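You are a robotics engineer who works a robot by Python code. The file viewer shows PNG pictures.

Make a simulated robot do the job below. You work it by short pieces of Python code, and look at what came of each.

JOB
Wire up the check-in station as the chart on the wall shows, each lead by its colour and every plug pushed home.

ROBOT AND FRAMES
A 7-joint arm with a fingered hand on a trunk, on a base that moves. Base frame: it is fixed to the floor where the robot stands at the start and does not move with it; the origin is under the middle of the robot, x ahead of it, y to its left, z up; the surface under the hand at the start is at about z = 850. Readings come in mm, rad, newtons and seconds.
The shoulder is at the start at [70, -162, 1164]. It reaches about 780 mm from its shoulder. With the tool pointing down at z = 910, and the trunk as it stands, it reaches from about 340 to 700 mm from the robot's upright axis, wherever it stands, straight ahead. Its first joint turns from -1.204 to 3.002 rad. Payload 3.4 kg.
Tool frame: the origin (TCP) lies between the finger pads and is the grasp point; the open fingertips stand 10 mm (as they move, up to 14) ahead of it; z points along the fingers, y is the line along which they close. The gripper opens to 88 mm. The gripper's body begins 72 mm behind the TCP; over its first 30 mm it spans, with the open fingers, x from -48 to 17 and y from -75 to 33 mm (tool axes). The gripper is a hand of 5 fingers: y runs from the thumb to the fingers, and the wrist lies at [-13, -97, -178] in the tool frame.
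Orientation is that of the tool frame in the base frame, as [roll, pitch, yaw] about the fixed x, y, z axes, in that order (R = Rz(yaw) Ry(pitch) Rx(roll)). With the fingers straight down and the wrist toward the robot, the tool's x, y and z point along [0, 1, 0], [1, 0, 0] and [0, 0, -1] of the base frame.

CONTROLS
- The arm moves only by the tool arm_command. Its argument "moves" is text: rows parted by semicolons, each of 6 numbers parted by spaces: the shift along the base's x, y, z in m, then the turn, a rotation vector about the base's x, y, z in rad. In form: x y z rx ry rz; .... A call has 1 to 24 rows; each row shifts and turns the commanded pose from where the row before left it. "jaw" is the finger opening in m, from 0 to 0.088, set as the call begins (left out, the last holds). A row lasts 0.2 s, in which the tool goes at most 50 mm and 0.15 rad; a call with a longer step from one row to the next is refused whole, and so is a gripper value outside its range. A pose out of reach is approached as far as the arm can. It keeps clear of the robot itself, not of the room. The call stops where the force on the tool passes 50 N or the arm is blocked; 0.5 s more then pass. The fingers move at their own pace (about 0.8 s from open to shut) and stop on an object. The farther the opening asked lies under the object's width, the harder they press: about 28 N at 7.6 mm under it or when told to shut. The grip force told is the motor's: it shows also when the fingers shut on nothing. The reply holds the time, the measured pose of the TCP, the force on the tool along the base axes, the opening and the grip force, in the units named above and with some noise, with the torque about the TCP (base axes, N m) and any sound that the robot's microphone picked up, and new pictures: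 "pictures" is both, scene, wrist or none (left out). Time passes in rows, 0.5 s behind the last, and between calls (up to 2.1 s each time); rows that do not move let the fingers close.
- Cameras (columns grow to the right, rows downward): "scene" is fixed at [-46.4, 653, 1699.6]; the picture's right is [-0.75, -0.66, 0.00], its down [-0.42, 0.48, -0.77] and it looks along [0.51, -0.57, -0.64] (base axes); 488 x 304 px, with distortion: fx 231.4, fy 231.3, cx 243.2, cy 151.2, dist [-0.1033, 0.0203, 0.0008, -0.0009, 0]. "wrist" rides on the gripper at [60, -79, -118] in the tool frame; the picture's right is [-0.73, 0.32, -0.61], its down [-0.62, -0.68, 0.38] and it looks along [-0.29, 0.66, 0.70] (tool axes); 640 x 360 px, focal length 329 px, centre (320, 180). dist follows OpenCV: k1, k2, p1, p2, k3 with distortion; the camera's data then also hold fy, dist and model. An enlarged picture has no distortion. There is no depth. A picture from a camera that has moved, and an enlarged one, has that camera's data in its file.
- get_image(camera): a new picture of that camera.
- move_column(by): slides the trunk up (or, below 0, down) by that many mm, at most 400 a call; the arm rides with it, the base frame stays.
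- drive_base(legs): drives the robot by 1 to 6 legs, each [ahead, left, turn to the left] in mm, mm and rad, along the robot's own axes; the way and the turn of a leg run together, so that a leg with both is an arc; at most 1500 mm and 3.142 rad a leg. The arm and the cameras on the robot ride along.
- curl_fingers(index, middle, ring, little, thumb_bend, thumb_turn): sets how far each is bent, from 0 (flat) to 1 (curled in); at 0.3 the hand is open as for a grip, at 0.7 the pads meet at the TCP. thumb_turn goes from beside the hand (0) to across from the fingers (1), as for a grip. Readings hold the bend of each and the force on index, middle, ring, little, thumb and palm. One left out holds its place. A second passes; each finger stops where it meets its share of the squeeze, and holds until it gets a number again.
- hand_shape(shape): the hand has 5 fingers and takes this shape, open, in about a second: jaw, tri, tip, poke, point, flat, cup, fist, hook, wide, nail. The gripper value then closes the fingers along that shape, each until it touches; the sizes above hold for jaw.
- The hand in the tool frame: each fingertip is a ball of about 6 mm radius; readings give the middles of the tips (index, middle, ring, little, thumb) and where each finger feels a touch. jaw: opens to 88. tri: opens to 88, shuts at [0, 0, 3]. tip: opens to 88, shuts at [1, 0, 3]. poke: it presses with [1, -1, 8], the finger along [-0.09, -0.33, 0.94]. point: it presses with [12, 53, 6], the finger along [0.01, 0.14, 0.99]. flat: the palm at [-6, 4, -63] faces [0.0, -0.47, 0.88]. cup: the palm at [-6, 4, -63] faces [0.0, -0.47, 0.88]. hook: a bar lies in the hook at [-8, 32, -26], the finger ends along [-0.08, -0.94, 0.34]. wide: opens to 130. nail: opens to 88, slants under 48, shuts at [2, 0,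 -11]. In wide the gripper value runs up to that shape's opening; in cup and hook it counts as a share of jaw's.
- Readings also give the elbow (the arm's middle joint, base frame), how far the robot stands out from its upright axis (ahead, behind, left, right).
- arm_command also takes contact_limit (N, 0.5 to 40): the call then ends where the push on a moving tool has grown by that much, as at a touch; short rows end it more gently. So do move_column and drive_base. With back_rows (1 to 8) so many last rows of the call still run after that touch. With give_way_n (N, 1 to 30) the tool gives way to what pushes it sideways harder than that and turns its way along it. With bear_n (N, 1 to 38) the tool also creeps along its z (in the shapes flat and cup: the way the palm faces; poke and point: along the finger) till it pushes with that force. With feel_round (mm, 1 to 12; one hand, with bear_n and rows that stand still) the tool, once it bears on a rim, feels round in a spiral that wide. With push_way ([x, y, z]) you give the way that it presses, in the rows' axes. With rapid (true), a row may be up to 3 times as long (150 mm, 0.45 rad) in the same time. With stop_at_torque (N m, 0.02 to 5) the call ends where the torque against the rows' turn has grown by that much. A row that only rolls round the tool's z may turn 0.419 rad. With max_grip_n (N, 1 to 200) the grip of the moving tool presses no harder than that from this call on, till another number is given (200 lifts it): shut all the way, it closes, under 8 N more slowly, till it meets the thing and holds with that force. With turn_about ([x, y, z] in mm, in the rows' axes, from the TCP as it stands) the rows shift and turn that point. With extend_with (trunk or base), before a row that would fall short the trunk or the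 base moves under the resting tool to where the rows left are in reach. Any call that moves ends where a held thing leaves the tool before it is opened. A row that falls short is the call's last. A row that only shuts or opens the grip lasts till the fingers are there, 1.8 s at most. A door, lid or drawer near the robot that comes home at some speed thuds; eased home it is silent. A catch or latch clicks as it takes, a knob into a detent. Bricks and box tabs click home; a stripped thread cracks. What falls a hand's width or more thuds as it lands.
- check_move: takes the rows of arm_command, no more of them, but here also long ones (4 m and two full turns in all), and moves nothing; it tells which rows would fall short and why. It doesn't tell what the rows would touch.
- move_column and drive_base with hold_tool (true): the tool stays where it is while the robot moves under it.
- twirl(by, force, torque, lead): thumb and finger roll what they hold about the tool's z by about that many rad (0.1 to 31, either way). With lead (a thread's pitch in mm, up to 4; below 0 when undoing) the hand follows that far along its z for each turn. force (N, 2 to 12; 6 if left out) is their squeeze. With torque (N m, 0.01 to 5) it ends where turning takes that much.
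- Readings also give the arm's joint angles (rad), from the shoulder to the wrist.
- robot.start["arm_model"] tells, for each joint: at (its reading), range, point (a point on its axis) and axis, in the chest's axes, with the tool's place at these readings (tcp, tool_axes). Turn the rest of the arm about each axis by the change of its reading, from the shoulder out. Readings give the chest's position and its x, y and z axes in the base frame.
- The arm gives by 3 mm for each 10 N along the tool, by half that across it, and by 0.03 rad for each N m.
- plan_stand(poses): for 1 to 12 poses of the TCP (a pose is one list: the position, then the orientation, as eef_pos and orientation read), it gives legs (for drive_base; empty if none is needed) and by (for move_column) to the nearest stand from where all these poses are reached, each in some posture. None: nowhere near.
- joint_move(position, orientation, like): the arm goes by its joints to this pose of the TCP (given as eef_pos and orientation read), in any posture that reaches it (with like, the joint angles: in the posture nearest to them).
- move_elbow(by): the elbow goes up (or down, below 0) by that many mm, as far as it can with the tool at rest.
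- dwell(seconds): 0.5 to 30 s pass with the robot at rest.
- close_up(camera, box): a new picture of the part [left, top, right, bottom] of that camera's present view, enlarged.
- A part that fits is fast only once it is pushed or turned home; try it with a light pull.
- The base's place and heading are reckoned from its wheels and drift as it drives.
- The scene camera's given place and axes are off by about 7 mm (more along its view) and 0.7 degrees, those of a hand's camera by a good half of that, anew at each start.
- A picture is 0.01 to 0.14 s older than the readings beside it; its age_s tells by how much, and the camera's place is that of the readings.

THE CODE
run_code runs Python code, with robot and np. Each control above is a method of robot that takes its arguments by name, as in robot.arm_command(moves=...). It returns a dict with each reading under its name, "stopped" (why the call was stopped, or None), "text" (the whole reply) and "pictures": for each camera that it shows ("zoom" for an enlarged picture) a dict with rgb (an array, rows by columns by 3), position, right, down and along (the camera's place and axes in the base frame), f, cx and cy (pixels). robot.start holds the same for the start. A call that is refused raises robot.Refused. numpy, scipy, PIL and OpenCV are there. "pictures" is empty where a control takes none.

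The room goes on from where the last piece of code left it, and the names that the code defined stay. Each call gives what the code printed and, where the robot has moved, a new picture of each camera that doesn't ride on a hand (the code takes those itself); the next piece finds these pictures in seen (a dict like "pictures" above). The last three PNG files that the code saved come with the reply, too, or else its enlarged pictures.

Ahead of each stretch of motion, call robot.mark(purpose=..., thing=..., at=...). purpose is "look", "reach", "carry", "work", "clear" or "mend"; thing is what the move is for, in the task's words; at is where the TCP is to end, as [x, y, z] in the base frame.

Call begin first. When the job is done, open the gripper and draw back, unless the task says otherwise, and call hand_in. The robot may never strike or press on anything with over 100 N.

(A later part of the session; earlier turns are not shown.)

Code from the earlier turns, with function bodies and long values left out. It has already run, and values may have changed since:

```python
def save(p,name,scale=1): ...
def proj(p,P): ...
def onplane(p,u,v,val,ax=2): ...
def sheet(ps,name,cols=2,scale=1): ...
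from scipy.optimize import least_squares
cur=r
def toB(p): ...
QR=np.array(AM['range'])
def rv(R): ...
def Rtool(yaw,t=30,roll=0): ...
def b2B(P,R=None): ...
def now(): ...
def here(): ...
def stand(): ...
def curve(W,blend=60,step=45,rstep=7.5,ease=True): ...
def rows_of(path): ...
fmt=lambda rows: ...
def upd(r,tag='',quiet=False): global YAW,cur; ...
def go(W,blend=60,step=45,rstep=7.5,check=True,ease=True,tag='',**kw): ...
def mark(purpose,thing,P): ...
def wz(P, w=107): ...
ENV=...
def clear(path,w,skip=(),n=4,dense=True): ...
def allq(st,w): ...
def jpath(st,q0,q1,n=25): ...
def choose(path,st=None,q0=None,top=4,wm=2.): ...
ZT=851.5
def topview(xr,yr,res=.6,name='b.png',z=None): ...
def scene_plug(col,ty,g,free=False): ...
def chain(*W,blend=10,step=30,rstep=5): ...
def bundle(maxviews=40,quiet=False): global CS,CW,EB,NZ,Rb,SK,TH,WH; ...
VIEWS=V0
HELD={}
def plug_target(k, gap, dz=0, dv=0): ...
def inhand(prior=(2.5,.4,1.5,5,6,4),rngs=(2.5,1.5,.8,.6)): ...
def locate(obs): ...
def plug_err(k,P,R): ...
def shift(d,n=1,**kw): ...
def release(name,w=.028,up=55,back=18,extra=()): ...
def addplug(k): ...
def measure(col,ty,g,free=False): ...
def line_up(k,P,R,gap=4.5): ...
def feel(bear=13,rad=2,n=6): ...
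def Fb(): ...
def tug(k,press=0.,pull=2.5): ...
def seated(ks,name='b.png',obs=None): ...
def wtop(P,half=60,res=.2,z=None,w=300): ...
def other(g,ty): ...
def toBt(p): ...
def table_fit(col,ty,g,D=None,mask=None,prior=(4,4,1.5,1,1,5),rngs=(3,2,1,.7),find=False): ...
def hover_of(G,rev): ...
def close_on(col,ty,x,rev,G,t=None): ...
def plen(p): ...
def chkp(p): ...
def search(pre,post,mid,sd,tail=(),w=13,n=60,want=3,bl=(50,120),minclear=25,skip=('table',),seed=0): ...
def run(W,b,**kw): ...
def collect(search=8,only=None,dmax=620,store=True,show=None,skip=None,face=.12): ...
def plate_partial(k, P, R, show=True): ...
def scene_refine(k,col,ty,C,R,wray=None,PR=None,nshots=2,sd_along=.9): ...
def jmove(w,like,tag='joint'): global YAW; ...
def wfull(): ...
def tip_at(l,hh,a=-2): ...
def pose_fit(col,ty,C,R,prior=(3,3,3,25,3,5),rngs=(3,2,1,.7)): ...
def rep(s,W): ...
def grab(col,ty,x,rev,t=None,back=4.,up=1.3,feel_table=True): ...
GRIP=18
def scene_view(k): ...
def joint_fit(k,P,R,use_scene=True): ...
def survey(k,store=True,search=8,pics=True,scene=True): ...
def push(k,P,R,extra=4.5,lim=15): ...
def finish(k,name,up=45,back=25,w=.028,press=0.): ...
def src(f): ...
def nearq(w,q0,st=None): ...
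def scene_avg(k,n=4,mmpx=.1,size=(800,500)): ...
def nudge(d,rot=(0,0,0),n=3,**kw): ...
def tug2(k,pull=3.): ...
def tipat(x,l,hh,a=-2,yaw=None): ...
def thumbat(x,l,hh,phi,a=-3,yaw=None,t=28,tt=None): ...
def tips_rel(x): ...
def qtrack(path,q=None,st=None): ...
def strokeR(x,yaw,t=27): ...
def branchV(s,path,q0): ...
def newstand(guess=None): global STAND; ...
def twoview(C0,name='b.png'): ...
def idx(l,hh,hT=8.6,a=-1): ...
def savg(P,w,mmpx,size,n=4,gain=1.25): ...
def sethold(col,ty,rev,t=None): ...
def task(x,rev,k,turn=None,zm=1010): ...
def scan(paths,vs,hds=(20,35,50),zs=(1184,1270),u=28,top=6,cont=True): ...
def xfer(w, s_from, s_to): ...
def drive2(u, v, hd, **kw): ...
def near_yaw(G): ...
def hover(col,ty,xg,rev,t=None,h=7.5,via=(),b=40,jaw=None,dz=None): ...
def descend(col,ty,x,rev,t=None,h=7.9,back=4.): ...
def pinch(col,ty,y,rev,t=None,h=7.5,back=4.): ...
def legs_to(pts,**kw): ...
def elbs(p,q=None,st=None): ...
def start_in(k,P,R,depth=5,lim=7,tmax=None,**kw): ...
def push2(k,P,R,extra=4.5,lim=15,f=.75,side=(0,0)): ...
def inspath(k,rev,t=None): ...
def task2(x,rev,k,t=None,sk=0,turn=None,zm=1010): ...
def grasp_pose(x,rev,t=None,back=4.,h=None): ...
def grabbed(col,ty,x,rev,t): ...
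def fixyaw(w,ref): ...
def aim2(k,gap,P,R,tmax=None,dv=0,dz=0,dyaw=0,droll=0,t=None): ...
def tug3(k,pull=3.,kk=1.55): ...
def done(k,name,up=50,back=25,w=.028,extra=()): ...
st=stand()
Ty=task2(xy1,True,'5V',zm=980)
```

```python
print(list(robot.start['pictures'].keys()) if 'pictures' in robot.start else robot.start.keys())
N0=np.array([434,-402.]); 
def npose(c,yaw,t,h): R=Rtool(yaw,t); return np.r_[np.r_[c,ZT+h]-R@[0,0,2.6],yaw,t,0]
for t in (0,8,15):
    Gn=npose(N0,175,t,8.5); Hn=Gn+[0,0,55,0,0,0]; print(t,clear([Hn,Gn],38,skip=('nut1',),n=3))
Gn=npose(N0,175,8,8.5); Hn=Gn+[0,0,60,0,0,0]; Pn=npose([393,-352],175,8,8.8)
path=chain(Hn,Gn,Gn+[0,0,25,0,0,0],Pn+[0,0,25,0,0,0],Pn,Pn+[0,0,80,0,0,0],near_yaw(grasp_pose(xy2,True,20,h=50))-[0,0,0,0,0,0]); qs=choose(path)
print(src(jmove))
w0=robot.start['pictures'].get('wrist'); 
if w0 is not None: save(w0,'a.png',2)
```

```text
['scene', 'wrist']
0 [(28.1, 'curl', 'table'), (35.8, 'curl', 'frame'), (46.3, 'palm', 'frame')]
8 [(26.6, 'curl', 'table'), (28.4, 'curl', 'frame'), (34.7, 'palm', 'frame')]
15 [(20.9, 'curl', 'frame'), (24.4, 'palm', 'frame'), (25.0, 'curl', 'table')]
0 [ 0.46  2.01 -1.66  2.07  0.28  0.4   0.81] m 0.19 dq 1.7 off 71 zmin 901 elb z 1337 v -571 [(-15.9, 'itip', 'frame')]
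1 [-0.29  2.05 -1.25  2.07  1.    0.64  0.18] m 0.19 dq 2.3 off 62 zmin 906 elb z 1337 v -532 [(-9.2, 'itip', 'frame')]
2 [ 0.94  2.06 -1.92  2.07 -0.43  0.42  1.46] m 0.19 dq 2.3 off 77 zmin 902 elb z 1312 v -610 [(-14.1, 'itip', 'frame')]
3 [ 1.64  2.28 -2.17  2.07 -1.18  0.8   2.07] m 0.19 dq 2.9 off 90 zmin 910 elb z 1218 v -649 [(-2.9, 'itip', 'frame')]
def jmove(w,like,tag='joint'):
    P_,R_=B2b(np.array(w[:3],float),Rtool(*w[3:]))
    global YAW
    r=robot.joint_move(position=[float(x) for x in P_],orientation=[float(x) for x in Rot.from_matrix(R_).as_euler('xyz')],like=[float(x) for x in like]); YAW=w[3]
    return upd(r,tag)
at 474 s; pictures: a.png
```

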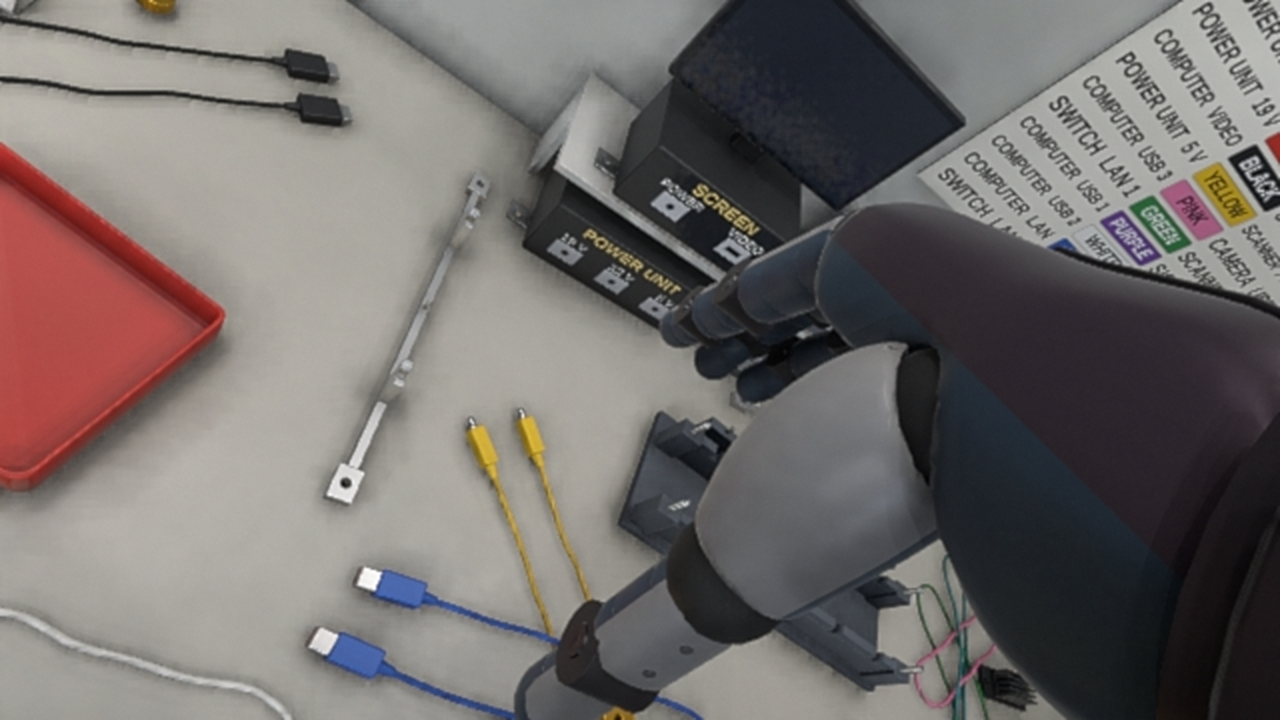

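```python
Gn=npose(N0,178,10,8.5); Hn=Gn+[0,0,50,0,0,0]; Un=Gn+[15,-15,125,0,3,0]; Pn=npose([393,-352],178,10,8.8); Gy=grasp_pose(xy2,True,20,h=7.5)
path=chain(Un,Hn,Gn,Gn+[0,0,20,0,0,0],Pn+[0,0,20,0,0,0],Pn,Pn+[10,0,70,0,0,0],Gy+[-10,10,80,0,0,0],Gy); qs=choose(path)
J=jpath(stand(),np.array(cur['joint angles']),qs[0]); print(J[::3,:6].round(0))
```

```text
0 [ 0.05  2.19 -1.38  2.01  0.41  0.73  0.8 ] m 0.29 dq 1.7 off 66 zmin 954 elb z 1337 v -532 [(23.2, 'itip', 'pinB')]
1 [ 0.72  2.16 -1.63  2.01 -0.32  0.71  1.47] m 0.29 dq 2.3 off 72 zmin 952 elb z 1337 v -598 [(26.8, 'itip', 'pinB')]
2 [ 1.45  2.24 -1.87  2.01 -0.93  1.01  2.01] m 0.29 dq 2.9 off 71 zmin 959 elb z 1260 v -647 [(32.4, 'itip', 'pinB')]
3 [ 1.61  2.28 -1.9   2.01  2.11 -1.11 -1.05] m 0.29 dq 3.4 off 185 zmin 957 elb z 1231 v -650 [(15.4, 'itip', 'upper')]
[[ 701. -750. 1033.  357.   30.    2.]
 [ 679. -726. 1012.  339.   33.   17.]
 [ 652. -699.  993.  318.   30.   30.]
 [ 620. -665.  975.  291.   19.   37.]
 [ 586. -626.  962.  262.    7.   37.]
 [ 549. -580.  955.  236.   -2.   30.]
 [ 512. -528.  956.  215.   -3.   19.]
 [ 478. -473.  967.  196.    2.    9.]
 [ 450. -417.  988.  178.   13.    0.]]
at 474 s; pictures: none, as the robot has not moved
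```

```python
Un=Gn+[20,-25,175,0,3,0]; qs=choose(chain(Un,Hn,Gn,Pn,Gy+[-10,10,80,0,0,0],Gy),top=1)
mark('mend','nut that the cords dragged',Gn); jmove(Un,qs[0]); go([Hn],step=40,jaw=.038,tag='hover')
z=wz(np.r_[N0,ZT+8],150); save(z,'a.png',1.5); save(wfull(),'c.png')
```

```text
0 [ 0.01  2.34 -1.38  2.    0.44  0.89  0.81] m 0.22 dq 1.7 off 65 zmin 993 elb z 1337 v -532 [(45.3, 'ttip', 'upper')]
joint t=477 [ 454.9 -427.2 1037.6  178.1   12.9   -0.3] F [-0.4 -0.8  0.5] w 30.5 gf 0.1 q [ 0.04  2.35 -1.38  2.02  0.42  0.86  0.84]  
hover t=479 [ 432.9 -400.2  911.9  177.9   10.3    0.3] F [ 0.1 -0.1  0.1] w 34.3 gf 0.2 q [ 0.14  1.97 -1.45  2.04  0.5   0.47  0.62]
at 479 s; pictures: scene, a.png, c.png
```

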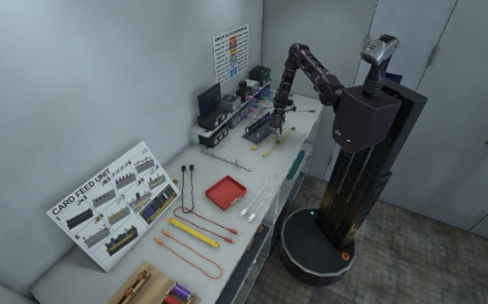

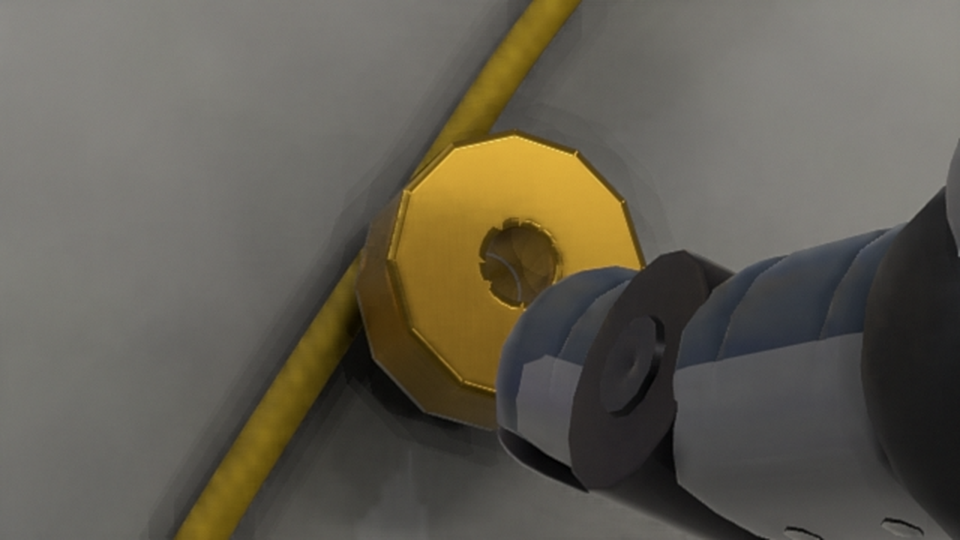

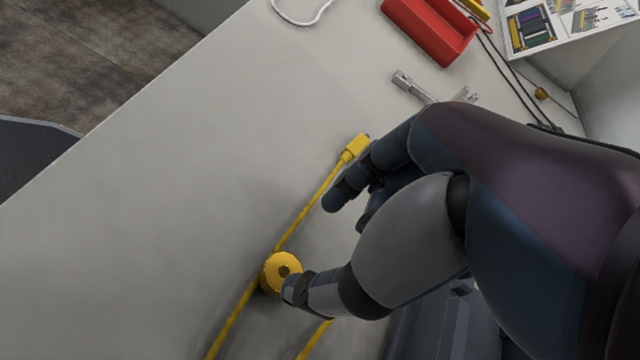

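```python
zb=toB(z); top=np.array([(626,203),(578,151),(514,131),(452,146),(403,191),(387,260),(412,337),(463,386)])/1.5; bot=np.array([(357,290),(375,361),(427,412)])/1.5
Xt=np.array([onplane(zb,*uv,ZT+12,2) for uv in top]); c0=Xt.mean(0); a0=np.arctan2(*(Xt[0,:2]-N0)[::-1]); sg=np.sign(np.cross(Xt[1]-Xt[0],Xt[2]-Xt[1])[2])
def fn(x):
    a=x[4]+sg*np.radians(30)*np.arange(8); Tp=np.c_[x[0]+x[2]*np.cos(a),x[1]+x[2]*np.sin(a),np.full(8,ZT+x[3])]; Bt=Tp[5:].copy(); Bt[:,2]=ZT+.3
    return np.r_[(proj(zb,Tp)-top).ravel(),(proj(zb,Bt)-bot).ravel()]
so=least_squares(fn,[434,-402,11,12,a0]); print(so.x,np.degrees(so.x[4])%30,np.abs(so.fun).max())
yc=np.array([onplane(zb,*(np.array(uv)/1.5),ZT+1.8,2) for uv in [(555,0),(465,125),(335,315),(210,530)]]); print(yc)
```

```text
[ 437.14 -400.24   12.67    9.29    0.98] 26.29234181721622 1.9017675682218282
[[ 431.72 -369.94  853.3 ]
 [ 428.46 -387.02  853.3 ]
 [ 424.69 -409.44  853.3 ]
 [ 422.72 -430.34  853.3 ]]
at 479 s; pictures: none, as the robot has not moved
```

```python
N1=so.x[:2].copy(); Gn=npose(N1,166,10,7.8); go([Gn+[0,0,16,0,0,0],Gn],blend=8,step=14,tag='down')
P,R=now(); ft=np.array(cur['fingertips']); print([(P+R@ft[i]-np.r_[N1,ZT]).round(1) for i in (0,4)])
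sheet([wz(np.r_[N1,ZT+8],200),savg(np.r_[N1,ZT+8],35,.13,(640,360),2)],'a.png',2)
```

```text
down t=480 [ 438.1 -403.2  863.4  166.2   10.    -0.1] F [-0.1 -0.9 -0.8] w 34.3 gf 0.1 q [ 0.39  1.83 -1.73  1.96  0.82  0.39  0.39]  
[array([ 5.7, 20.4,  7.8]), array([ -5.9, -27. ,   9. ])]
at 480 s; pictures: scene, a.png
```

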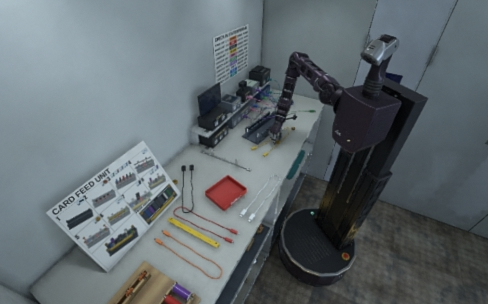

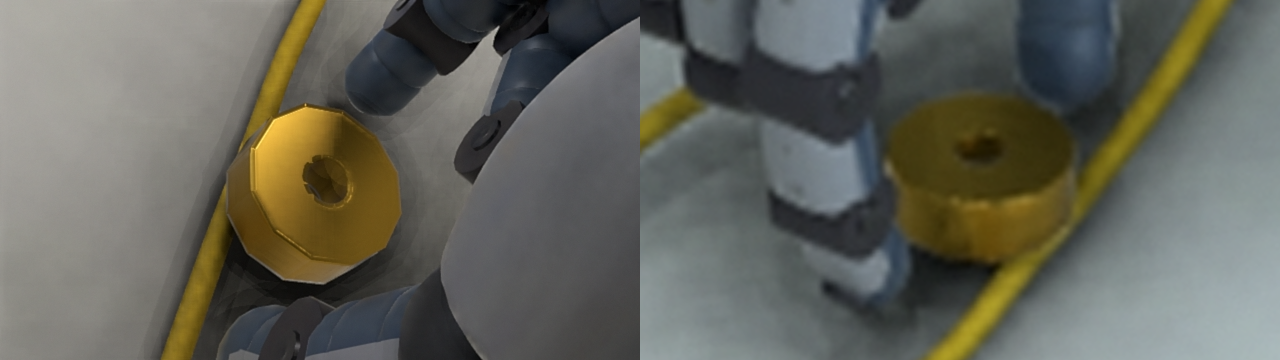

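```python
r=upd(robot.arm_command(moves=fmt(nudge([0,2.6,-1.7],n=1)+[np.zeros(6)]*3),jaw=0.,max_grip_n=8),'grip')
P,R=now(); ft=np.array(cur['fingertips']); print([(P+R@ft[i]-np.r_[N1,ZT]).round(1) for i in (0,4)])
sheet([wz(np.r_[N1,ZT+8],200),savg(np.r_[N1,ZT+8],35,.13,(640,360),2)],'a.png',2)
```

```text
grip t=482 [ 438.4 -400.8  859.7  166.2   10.    -0.1] F [0.3 0.1 0. ] w 17.8 gf 3.6 q [ 0.4   1.82 -1.73  1.96  0.82  0.38  0.38]  mean force: [0.1, -0.39, 0.26] | touch: [[1.3, 12.0, 3.3], -, -, -, [2.5, -9.7, 3.1]]
[array([ 3.7, 13.6,  5.5]), array([ -3.1, -13.8,   7. ])]
at 482 s; pictures: scene, a.png
```

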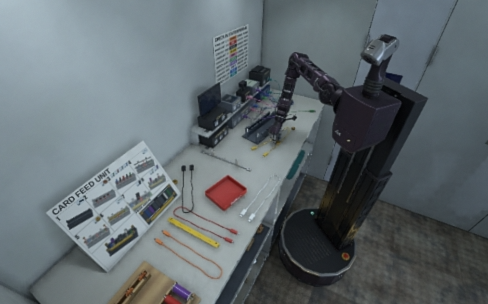

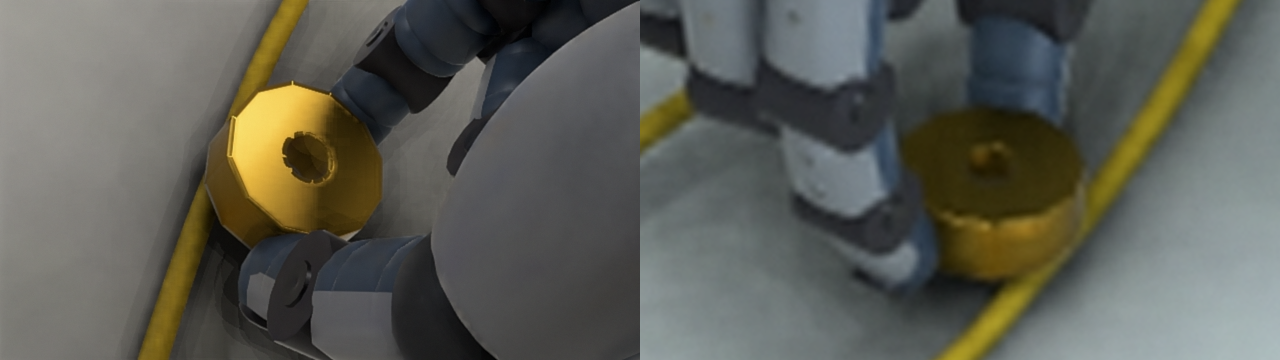

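```python
h=here(); d=np.r_[np.array([393.5,-352])-(N1+[-2.5,.5]),0,0,0,0]; Pn=h+d+[0,0,1.2,0,0,0]
mark('mend','nut back to its place',Pn); go([h+[0,0,12,0,0,0],h+d+[0,0,12,0,0,0],Pn],blend=8,step=14,tag='carry')
N2=np.array([393.5,-352]); sheet([wz(np.r_[N2,ZT+8],200),savg(np.r_[N2,ZT+8],35,.13,(640,360),2)],'a.png',2)
```

```text
carry t=484 [ 397.9 -352.6  860.8  166.2   10.    -0.1] F [ 0.1 -0.3 -1. ] w 16.6 gf 3.8 q [ 0.87  1.81 -2.07  2.16  1.36  0.13 -0.22]  touch: [[2.1, 12.0, 3.5], -, -, -, [1.7, -10.0, 2.4]]
at 484 s; pictures: scene, a.png
```

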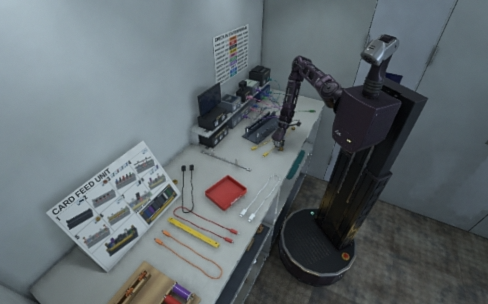

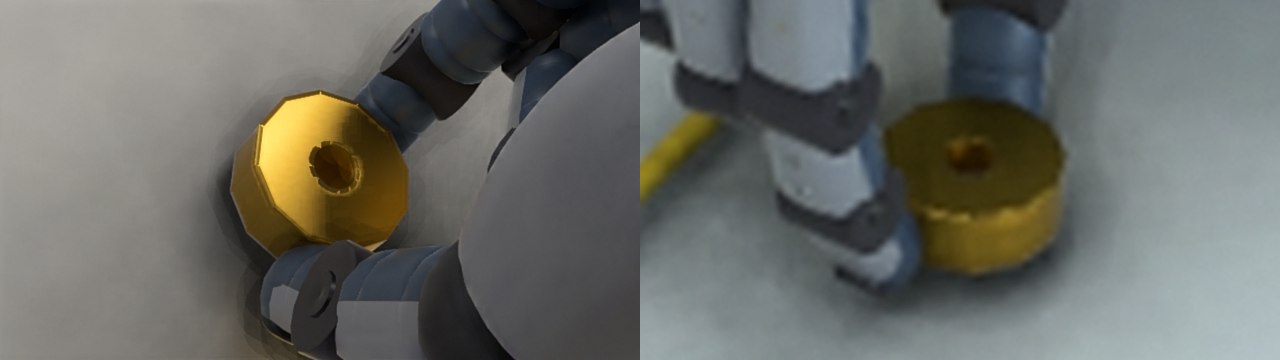

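```python
h=here(); ENV['nut1']=(np.array([394,-352,856.5]),np.array([12.5,12.5,5.]),np.eye(3))
Gy=grasp_pose(xy2,True,20,back=2,h=7.2); Hy=Gy+[0,10,42,0,0,0]; I5=inspath('5V',True,34)
Wp=[h+[0,0,18,0,0,0],h+[25,15,75,15,-5,0],Hy+[-25,0,35,-12,3,0],Hy]; p=curve([h]+Wp,30,40,7.8)
G2=grasp_pose([565,-235,40],True,34,h=7.2); full=np.vstack([p,chain(Gy,G2,G2+[20,-10,70,-10,0,0],*I5)]); Q,E=elbs(full)
print(chkp(np.vstack([p,Gy])),clear(p[3:],30,n=2),clear([Hy,Gy],24,n=2),clear([G2],24,n=2)); print(Q[[len(p),-1]].round(2),np.min(np.minimum(Q-QR[:,0],QR[:,1]-Q),0).round(2))
```

```text
every row is in reach [(34.5, 'thumb', 'pinC'), (38.9, 'thumb', 'frame')] [(7.1, 'thumb', 'pinC'), (8.9, 'thumb', 'frame')] [(9.2, 'cam', 'frame'), (16.0, 'cam', 'pinC')]
[[-1.15  1.96 -0.04  1.51  0.17  0.79  0.06]
 [-1.15  1.78  0.13  1.29  1.23  0.33 -0.29]] [0.   0.53 0.53 0.28 1.58 0.63 2.54]
at 484 s; pictures: scene
```

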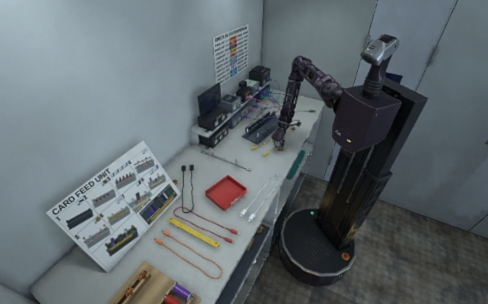

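```python
mark('clear','nut',Wp[0]); upd(robot.arm_command(moves=fmt([np.zeros(6)]*3+rows_of(np.linspace(h,Wp[0],3))),jaw=.036),'release')
mark('reach','yellow plug',Gy); run(Wp[1:],30,jaw=.0245,tag='hover')
x,im=table_fit('yellow','P',xy2,find=True,prior=(4,4,.5,1,1,5)); print(x); sheet([im,wfull(),savg([394,-352,857],35,.13,(640,360),2)],'b.png',2)
```

```text
release t=486 [ 397.  -353.2  878.2  166.2   10.    -0.3] F [ 0.1  0.4 -0.4] w 35.3 gf 0.1 q [ 0.82  1.87 -1.99  2.21  1.3   0.1  -0.14]  
hover t=490 [ 534.4 -274.1  904.5  242.5  -20.    -0.1] F [-0.4  0.9 -0.4] w 25.0 gf 0.1 q [-0.86  1.97 -0.2   1.62  0.07  0.77  0.21]  
plug [ 535.4  -285.14   62.61] z -0.3 tilt [0.12 0.73] err 0.026 n 154
[ 535.4  -285.14   62.61  856.94]
at 490 s; pictures: scene, b.png
```

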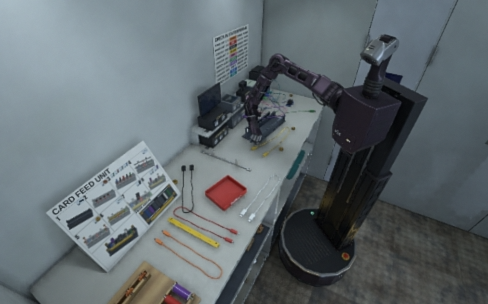

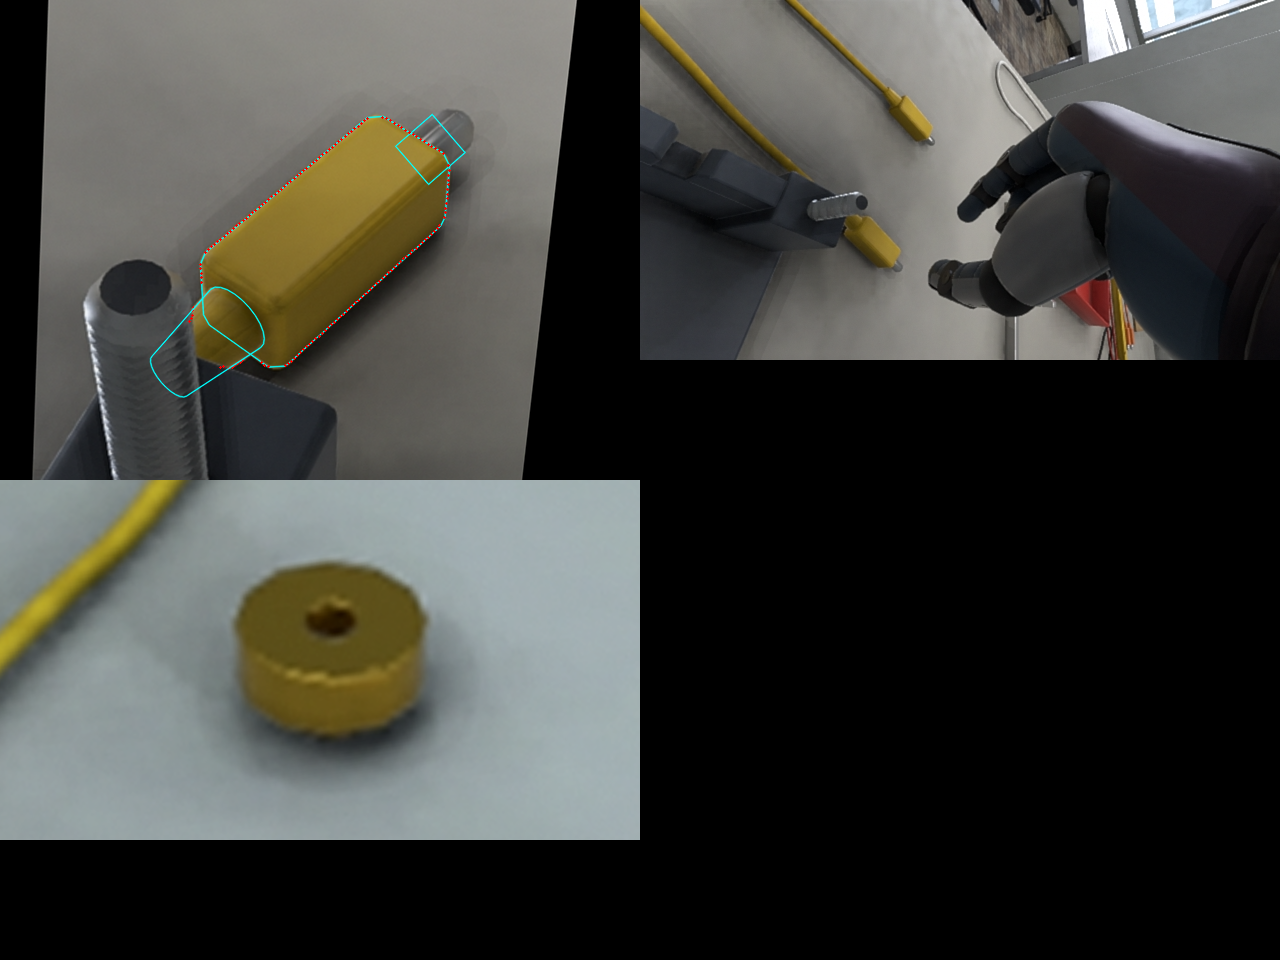

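```python
f=toB(wfull()); print(proj(f,np.array([[542,-346,923.],[542,-346,900.]])))
for t,bk in ((20,2),(18,0),(16,0)):
    G=grasp_pose(x,True,t,back=bk,h=7.4); print(t,bk,clear([here(),G+[2,6,18,0,0,0],G],24,n=3))
```

```text
[[216.43 207.91]
 [166.74 215.92]]
20 2 [(4.6, 'thumb', 'pinC'), (6.5, 'thumb', 'frame'), (20.3, 'palm', 'pinC')]
18 0 [(9.1, 'thumb', 'pinC'), (9.9, 'thumb', 'frame'), (23.3, 'palm', 'pinC')]
16 0 [(11.7, 'thumb', 'frame'), (11.7, 'thumb', 'pinC'), (25.7, 'palm', 'pinC')]
at 490 s; pictures: none, as the robot has not moved
```

```python
G=grasp_pose(x,True,18,back=0,h=7.7); go([G+[2,5,18,0,0,0],G],blend=8,step=14,tag='down')
y,im=table_fit('yellow','P',x[:3],prior=(3,3,1.,1,1,4)); tips_rel(y); sheet([im,savg(np.r_[x[:2],ZT+20],45,.16,(640,480),2)],'b.png',2)
```

```text
down t=492 [ 535.6 -285.5  862.6  242.3  -18.4    0.1] F [-0.1 -0.3 -0.4] w 25.0 gf 0.1 q [-1.14  1.94  0.    1.51  0.08  0.78  0.16]  
plug [ 535.34 -284.63   61.32] z -1.1 tilt [0.07 0.12] err 0.011 n 36
index [-0.  18.   7.3] thumb [ -0.  -19.6   8.6]
at 492 s; pictures: scene, b.png
```

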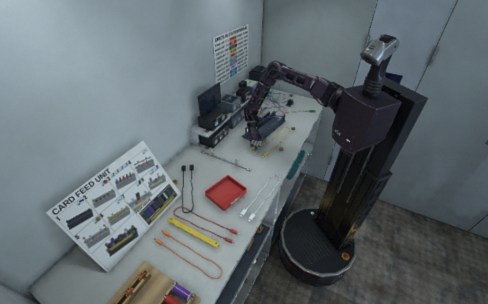

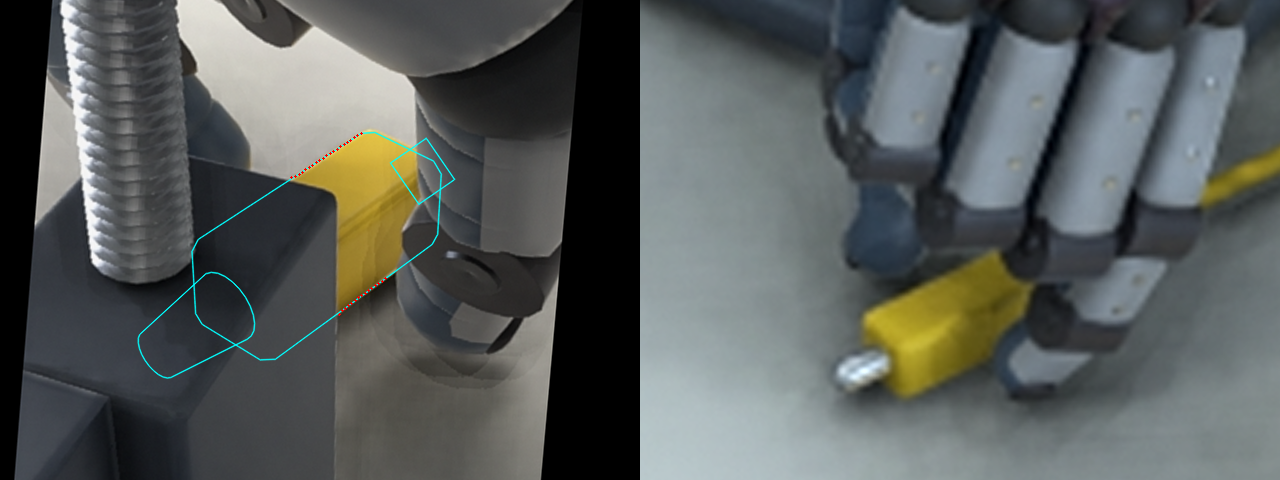

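```python
r=upd(robot.arm_command(moves=fmt(nudge([0,0,-.5],n=1)+[np.zeros(6)]*3),jaw=0.,max_grip_n=10),'grip'); grabbed('yellow','P',y,True,-18)
h=here()
for c in [(690,-300,0),(690,-285,5),(690,-265,0),(670,-270,10),(650,-255,15),(620,-240,20),(600,-235,30)]:
    A=grasp_pose(c,True,18,back=0,h=7.8); B=grasp_pose(c,True,34,back=4,h=7.8); print(c,clear([h+[8,14,8,0,0,0],A+[0,0,8,0,0,0],A],12,n=1),clear([B],22,n=2))
print(clear(inspath('5V',True,34),12,n=3))
```

```text
grip t=494 [ 536.1 -284.7  862.6  242.3  -18.4    0.1] F [-0.6 -0.2  0.5] w 8.7 gf 9.6 q [-1.14  1.94  0.    1.52  0.08  0.78  0.16]  mean force: [0.08, -0.03, 0.54] | touch: [[3.0, 4.0, 3.1], -, -, -, [1.3, -8.0, 2.2]]
(690, -300, 0) [(17.8, 'thumb', 'frame')] [(9.5, 'thumb', 'frame'), (9.8, 'cam', 'frame')]
(690, -285, 5) [(20.3, 'curl', 'pu')] [(9.8, 'cam', 'frame'), (20.0, 'thumb', 'frame')]
(690, -265, 0) [(18.0, 'curl', 'pu')] [(-1.2, 'cam', 'pinC'), (9.8, 'cam', 'frame')]
(670, -270, 10) [(26.9, 'cam', 'pinA')] [(9.8, 'cam', 'frame'), (10.8, 'cam', 'pinC')]
(650, -255, 15) [(28.0, 'thumb', 'pinC')] [(1.3, 'cam', 'pinC'), (9.8, 'cam', 'frame')]
(620, -240, 20) [(19.5, 'cam', 'pinC')] [(-3.3, 'cam', 'pinC'), (9.8, 'cam', 'frame')]
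(600, -235, 30) [(20.1, 'cam', 'pinC')] [(3.3, 'cam', 'pinC'), (9.8, 'cam', 'frame')]
[(2.4, 'curl', 'pu'), (7.6, 'curl', 'shelf'), (8.2, 'itip', 'pu')]
at 494 s; pictures: scene
```

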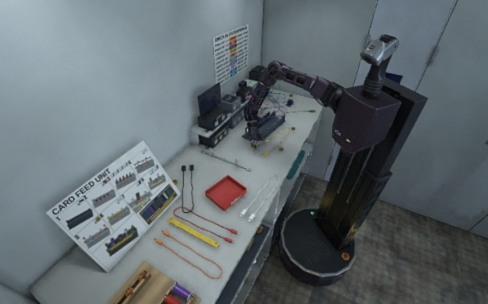

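```python
c=[695,-288,3]; A=grasp_pose(c,True,18,back=0,h=8.0); B=grasp_pose(c,True,35,back=4,h=7.9)
Wp=[h+[6,12,16,-3,0,0],np.r_[620,-268,885,210,-18,0],A+[-6,1,12,2,0,0],A]; p=curve([h]+Wp,20,35,7.8); print(chkp(np.vstack([p,B])),clear(p,12,n=2),clear([A,B],22,n=2))
mark('carry','yellow plug',A); go(Wp,blend=20,step=35,tag='carry'); im=inhand(); sheet([im,savg(np.r_[c[:2],ZT+15],45,.16,(640,400),2)],'b.png',2)
P,R=now(); print(P+R@HELD['C']-[0,0,ZT],np.degrees(rv(R@HELD['R'])))
```

```text
would fall short: row 7, 8, 9, 10, 11 (row 7: joint 1 at its end (1 is at the shoulder); short by 17.0 mm and 0.105 rad; another posture of the arm reaches the last pose; with extend_with the robot looks for a place from which the rows are in reach) [(10.3, 'thumb', 'pinC'), (11.7, 'thumb', 'frame')] [(7.7, 'cam', 'frame'), (14.3, 'curl', 'pu')]
NOT MOVED: would fall short: row 7, 8, 9, 10, 11 (row 7: joint 1 at its end (1 is at the shoulder); short by 5.0 mm and 0.035 rad; another posture of the arm reaches the last pose; with extend_with the robot looks for a place from which the rows are in reach)
fingertips at the last pose, as now bent (base frame): [[740.0, -129.0, 857.0], [738.0, -140.0, 909.0], [750.0, -139.0, 918.0], [757.0, -138.0, 925.0], [749.0, -146.0, 859.0]]
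Traceback (most recent call last):
  File "code319", line 4, in <module>
    mark('carry','yellow plug',A); go(Wp,blend=20,step=35,tag='carry'); im=inhand(); sheet([im,savg(np.r_[c[:2],ZT+15],45,.16,(640,400),2)],'b.png',2)
                                   ~~^^^^^^^^^^^^^^^^^^^^^^^^^^^^^^^^^
  File "code18", line 53, in go
    if not okmove(c): print('NOT MOVED:',c); raise RuntimeError('check')
                                             ^^^^^^^^^^^^^^^^^^^^^^^^^^^
RuntimeError: check
at 494 s; pictures: scene
```

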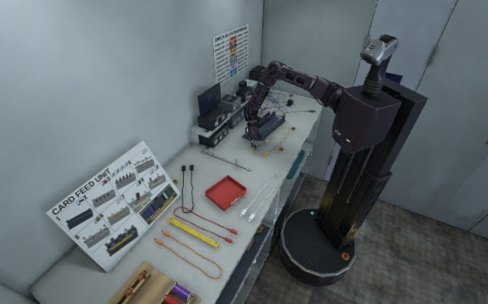

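```python
st=stand(); q,m,el=allq(st,Wp[0]); q0=np.array(cur['joint angles']); print(b2B(np.array(cur['elbow'])))
rest=np.vstack([curve(Wp,20,35,7.8),chain(A,B,*inspath('5V',True,35)[1:])])
for i in range(len(q)):
    if m[i]>0.0 and np.abs(q[i]-q0)[3:].max()<1.5 and i%2==0:
        Q=qtrack(rest,q[i]); print(q[i].round(2),el[i].round(0),'m %.2f'%np.min(np.minimum(Q-QR[:,0],QR[:,1]-Q)),Q[-1].round(1))
print(chkp(curve([h]+Wp[:2],20,35,7.8)))
```

```text
[ 490.65 -440.1  1266.6 ]
[-1.13  2.16 -0.24  1.53  0.54  0.85 -0.11] [ 499. -384. 1292.] m 0.00 [-1.2  1.8  0.1  1.3  1.4  0.4 -0.4]
[-1.09  2.08 -0.17  1.53  0.37  0.8   0.02] [ 497. -408. 1287.] m 0.00 [-1.2  1.8  0.1  1.3  1.4  0.4 -0.4]
[-1.07  1.99 -0.08  1.53  0.17  0.78  0.16] [ 493. -430. 1280.] m 0.00 [-1.2  1.7  0.2  1.3  1.2  0.3 -0.3]
[-1.06  1.9   0.02  1.53 -0.03  0.77  0.31] [ 487. -452. 1270.] m 0.00 [-1.2  1.8  0.1  1.3  1.4  0.4 -0.4]
[-1.09  1.81  0.15  1.53 -0.23  0.78  0.46] [ 481. -471. 1257.] m 0.00 [-1.2  1.7  0.2  1.3  1.2  0.3 -0.3]
[ 1.46  1.49 -2.18  1.53 -0.59  0.86  0.72] [ 464. -504. 1224.] m 0.38 [ 0.9  1.5 -1.7  1.3  0.3  0.2  0.4]
[ 0.32  1.49 -0.94  1.53 -0.75  0.93  0.82] [ 455. -516. 1205.] m 0.49 [ 0.   1.4 -0.7  1.3 -0.4  0.2  1. ]
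[-0.14  1.42 -0.37  1.53 -0.89  1.01  0.91] [ 445. -525. 1185.] m 0.41 [-0.2  1.3 -0.2  1.3 -0.9  0.3  1.4]
[-0.26  1.33 -0.15  1.53 -1.02  1.09  0.97] [ 435. -530. 1163.] m 0.32 [-0.3  1.3 -0.1  1.3 -1.2  0.4  1.5]
[-0.29  1.24 -0.02  1.53 -1.14  1.18  1.03] [ 424. -533. 1141.] m 0.23 [-0.3  1.2  0.   1.3 -1.3  0.4  1.6]
[-0.28  1.15  0.08  1.53 -1.24  1.28  1.07] [ 414. -531. 1119.] m 0.14 [-0.3  1.1  0.2  1.3 -1.5  0.6  1.6]
[-0.25  1.06  0.17  1.53 -1.34  1.38  1.1 ] [ 404. -527. 1098.] m 0.04 [-0.2  1.   0.3  1.3 -1.6  0.7  1.6]
[ 1.7   0.5   2.46  1.53  1.32  1.35 -0.51] [ 485. -247. 1257.] m 0.00 [ 1.6  0.7  2.5  1.3  2.1  1.1 -0.1]
[ 1.76  0.58  2.53  1.53  1.22  1.25 -0.48] [ 491. -267. 1270.] m 0.00 [ 1.6  0.7  2.5  1.3  2.1  1.1 -0.1]
every row is in reach
at 494 s; pictures: scene
```

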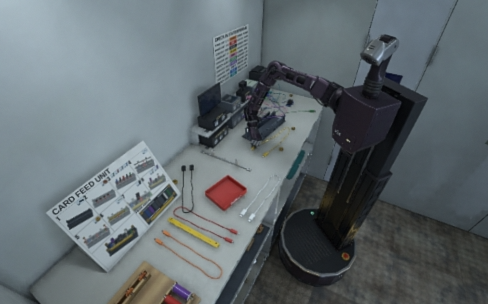

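```python
I5=inspath('5V',True,35)[1:]
for nm_,W_ in {'low':Wp,'right':[Wp[0],np.r_[625,-285,885,222,-18,0],A+[-6,1,12,12,0,0],A],'high':[h+[6,12,30,-3,0,0],np.r_[600,-290,960,210,-18,0],A+[-10,0,40,2,0,0],A],'yawfirst':[Wp[0],np.r_[575,-245,890,190,-18,0],A+[-20,1,15,0,0,0],A]}.items():
    p=curve([h]+W_,20,35,7.8); print(nm_,chkp(np.vstack([p,chain(A,B,*I5)[1:]]))[:150],clear(p,12,n=1))
for v_,hd in ((-260,52),(-220,52),(-180,52),(-260,60),(-310,62)):
    s2=(25,v_,hd,st[3]); w=xfer(Wp[0],st,s2); pp=np.vstack([curve([w,A+[-30,10,14,8,0,0],A],20,35,7.8),chain(A,B,*I5)]); Q=qtrack(pp,st=s2)
    print(s2,w[:4].round(),'m %.2f'%np.min(np.minimum(Q-QR[:,0],QR[:,1]-Q)[3:]),Q[-1].round(2))
```

```text
low would fall short: row 7, 8, 9, 10 (row 7: joint 1 at its end (1 is at the shoulder); short by 15.0 mm and 0.087 rad; another posture of the arm reache [(10.3, 'thumb', 'pinC')]
right would fall short: row 4, 5, 6, 7 (row 4: joint 1 at its end (1 is at the shoulder); short by 25.0 mm and 0.105 rad; another posture of the arm reaches [(10.3, 'thumb', 'pinC')]
high would fall short: row 10, 11 (row 10: joint 1 at its end (1 is at the shoulder); short by 18.0 mm and 0.017 rad; another posture of the arm reaches th [(10.3, 'thumb', 'pinC')]
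yawfirst would fall short: row 11, 12, 13 (row 11: joint 1 at its end (1 is at the shoulder); short by 7.0 mm and 0.0 rad; another posture of the arm reaches t [(10.3, 'thumb', 'pinC')]
(25, -260, 52, 1245.5) [ 542. -225.  879.  239.] m 0.00 [-1.15  1.8  -0.05  1.24  1.21  0.52 -0.21]
(25, -220, 52, 1245.5) [ 542. -185.  879.  239.] m 0.00 [-1.15  1.7  -0.03  1.16  0.96  0.57 -0.03]
(25, -180, 52, 1245.5) [ 542. -145.  879.  239.] m 0.00 [-0.86  1.45  0.03  1.05  0.21  0.56  0.4 ]
(25, -260, 60, 1245.5) [ 532. -153.  879.  247.] m 0.25 [-0.55  1.67 -0.72  1.22  1.16  0.59 -0.15]
(25, -310, 62, 1245.5) [ 528. -186.  879.  249.] m 0.00 [-0.48  1.67 -0.69  1.29  1.22  0.47 -0.23]
at 494 s; pictures: scene
```

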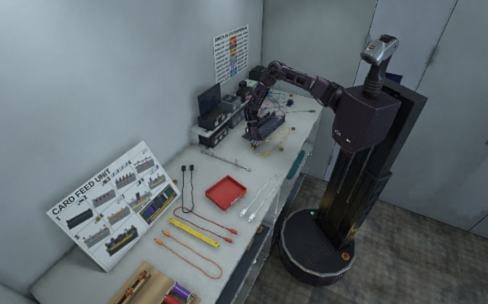

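```python
mark('carry','yellow plug',A); go(Wp[:2],blend=20,step=35,tag='carry'); drive2(24,-280,62,hold_tool=True); h=here()
p=curve([h]+Wp[2:],20,35,7.8); print(chkp(np.vstack([p,chain(A,B,*I5)[1:]])))
im=inhand(); obs=collect(search=14)
if obs: bundle(quiet=True)
sheet([im,wfull()],'b.png',2); print(here())
```

```text
carry t=496 [ 618.9 -269.5  884.9  210.4  -18.1   -0.1] F [-0.3  0.2  0.4] w 8.8 gf 10.0 q [-1.1   1.91  0.04  1.4   0.31  0.63  0.45]  touch: [[3.4, 3.4, 3.3], -, -, -, [2.8, -7.1, 2.2]]
drive t=498 [ 618.5 -269.8  885.   210.4  -17.8    0.1] F [-1.1  0.3 -0.3] w 8.8 gf 10.4 q [-0.54  1.79 -0.71  1.38  0.5   0.76  0.24]  touch: [[4.4, 4.0, 2.6], -, -, -, [3.2, -8.9, 1.9]]
stand [  24.5 -279.3   62.  1247.3]
every row is in reach
in hand: ball [-0.14  0.23  3.02] rpy [-1.35  3.47 -2.13] scale -0.2 sd [0.46 0.35 0.43 1.17 1.09 1.01] err 0.027 n 124
plates []
[ 618.53 -269.75  885.    210.37  -17.76    0.09]
at 498 s; pictures: scene, b.png
```

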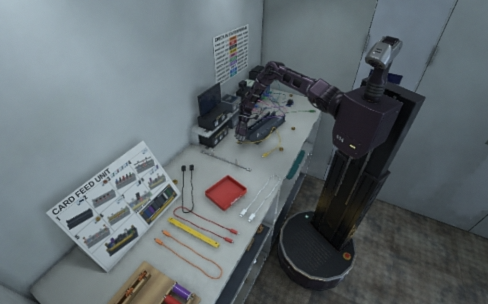

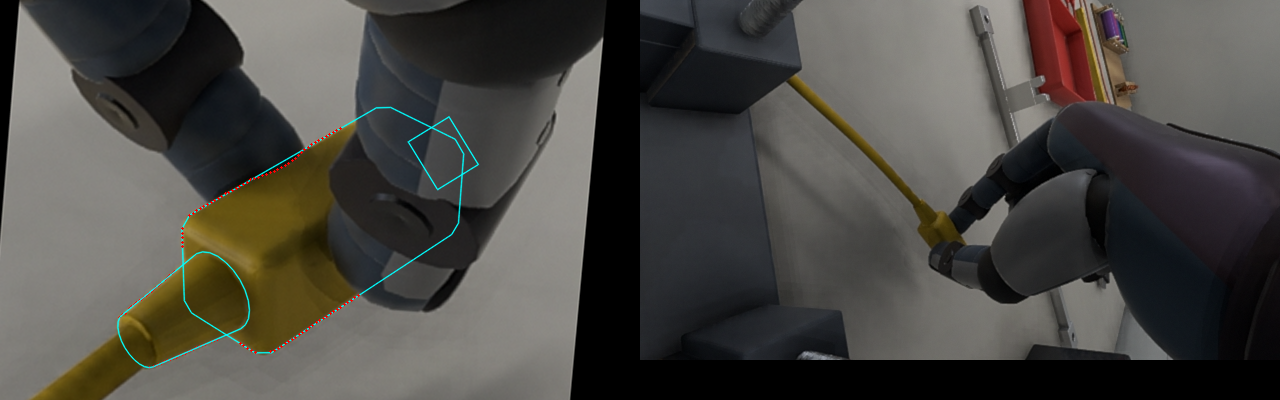

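```python
A=grasp_pose(c,True,18,back=0,h=9.2); go([A+[-8,2,12,3,0,0],A],blend=15,step=25,tag='rest')
im=inhand(); obs=collect(search=14)
if obs: bundle(quiet=True); P,R=locate(VIEWS[-1]['obs'])
else: P,R=now()
print(P+R@HELD['C']-[0,0,ZT],np.degrees(rv(R@HELD['R']))); sheet([im,wfull(),savg(np.r_[c[:2],ZT+15],45,.16,(640,400),2)],'b.png',3,.8)
```

```text
rest t=500 [ 694.4 -290.2  862.3  182.6  -18.    -0.1] F [-1.2 -0.5  3. ] w 8.7 gf 10.1 q [-0.6   1.59 -0.44  1.14  0.33  0.56  0.68]  touch: [[3.3, 3.1, 2.9], -, -, -, [2.3, -8.1, 1.9]]
in hand: ball [0.32 0.07 2.96] rpy [ 0.12  0.31 -1.39] scale 0.0 sd [0.47 0.36 0.38 1.23 1.42 1.26] err 0.024 n 125
plates []
[ 692.19 -292.29    4.41] [0.2  0.27 1.25]
at 500 s; pictures: scene, b.png
```

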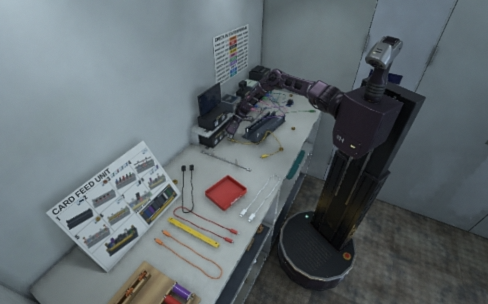

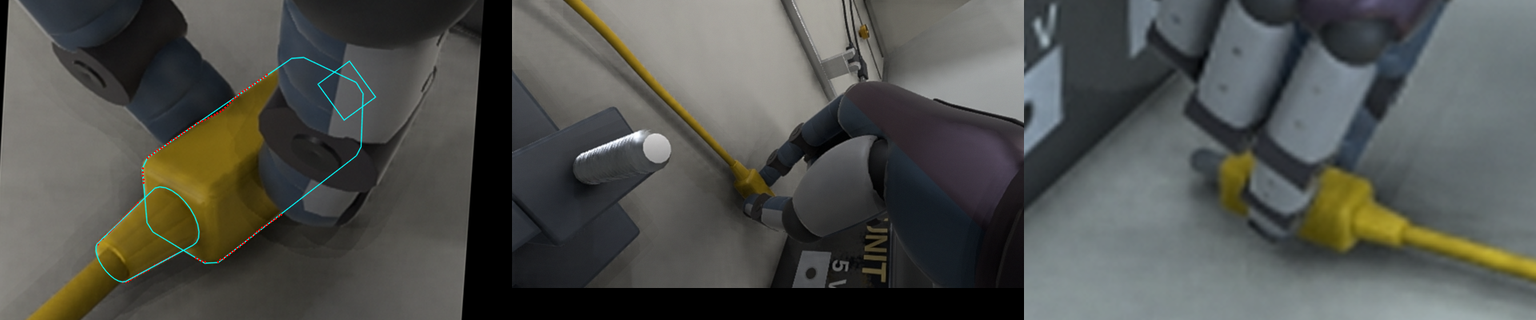

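```python
xc=np.r_[(P+R@HELD['C'])[:2],1.3]; B=grasp_pose(xc,True,35,back=4,h=8.0); h=here(); mark('reach','yellow plug',B)
path=curve([h,B],10,5,5); upd(robot.arm_command(moves=fmt([np.zeros(6)]*2+rows_of(path)),jaw=.022),'lean')
y,im=table_fit('yellow','P',xc,prior=(3,3,1.,1,1,4)); tips_rel(y); obs=collect(search=14)
sheet([im,wfull(),savg(np.r_[c[:2],ZT+15],45,.16,(640,400),2)],'b.png',3,.8)
```

```text
lean t=503 [ 687.8 -290.6  861.4  181.9  -34.8    0.2] F [0.1 0.2 0. ] w 22.8 gf 0.1 q [-0.4   1.67 -0.85  1.42  1.44  0.52 -0.49]  
plug [ 692.33 -290.4     1.57] z -0.1 tilt [0.01 0.06] err 0.030 n 20
index [-3.1 16.5  7.4] thumb [ -3.5 -17.    8.8]
plates []
at 503 s; pictures: scene, b.png
```

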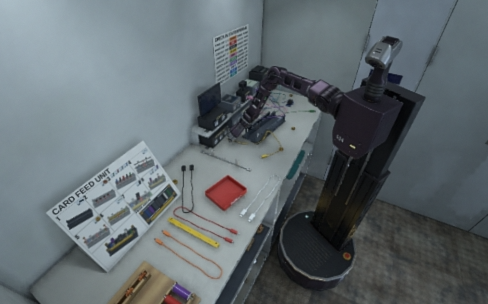

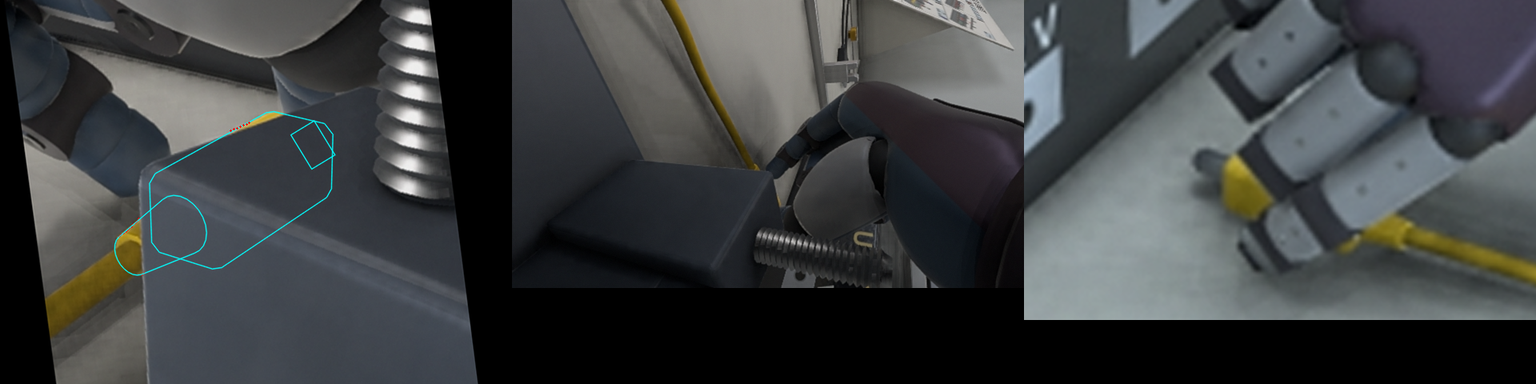

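```python
r=upd(robot.arm_command(moves=fmt(nudge([-.5,0,-.4],n=1)+[np.zeros(6)]*3),jaw=0.,max_grip_n=GRIP),'grip'); grabbed('yellow','P',np.r_[y[:3],ZT+5.8],True,-35)
h=here(); Hv=plug_target('5V',12,14); Wp=[h+[4,-2,20,0,0,0],Hv]; p=curve([h]+Wp,12,14,5); print(clear(p,12,n=3),chkp(p),cur['fingertips'][0],cur['fingertips'][4])
if r['grip_width']>4:
    mark('carry','yellow plug',plug_target('5V',4)); go(Wp,blend=12,step=14,tag='hover'); inhand(); P,R=survey('5V',search=10,scene=False)
```

```text
grip t=505 [ 685.6 -289.6  860.3  181.9  -34.8    0.2] F [ 0.1 -0.   0.2] w 6.5 gf 17.5 q [-0.4   1.67 -0.86  1.43  1.45  0.52 -0.5 ]  mean force: [0.15, -0.17, 0.1] | touch: [[0.2, 5.1, 2.3], -, -, -, [-0.1, -6.8, 1.7]]
[(7.2, 'cam', 'frame'), (16.5, 'cam', 'pinC'), (17.8, 'thumb', 'pinA')] every row is in reach [1.4, 7.8, 2.9] [-0.1, -9.5, 1.2]
hover t=506 [ 696.3 -314.9  893.3  180.1  -34.8    0.2] F [-0.  -0.5 -0.3] w 6.5 gf 17.4 q [-0.41  1.79 -0.97  1.45  1.5   0.64 -0.42]  touch: [[1.0, 5.3, 2.9], -, -, -, [0.6, -6.3, 1.0]]
in hand: ball [-5.48  0.32  1.9 ] rpy [-1.83  0.74  2.25] scale 1.1 sd [0.66 0.36 0.29 0.85 1.03 1.27] err 0.014 n 70
in hand: ball [-5.56  0.21  1.97] rpy [-1.92  1.13  2.87] scale 1.2 sd [0.69 0.36 0.28 0.82 0.97 1.24] err 0.020 n 70
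plates []
hand by picture - by reading [ 1.04 -0.57 -0.  ] [-0.08 -0.02 -0.14] rms 0.0
nose - socket [-11.25  -0.98  12.59] plug rpy [-2.21  1.34  2.79]
tips [1.4, 7.8, 2.9] [-0.1, -9.5, 1.2]
at 507 s; pictures: scene, b.png
```

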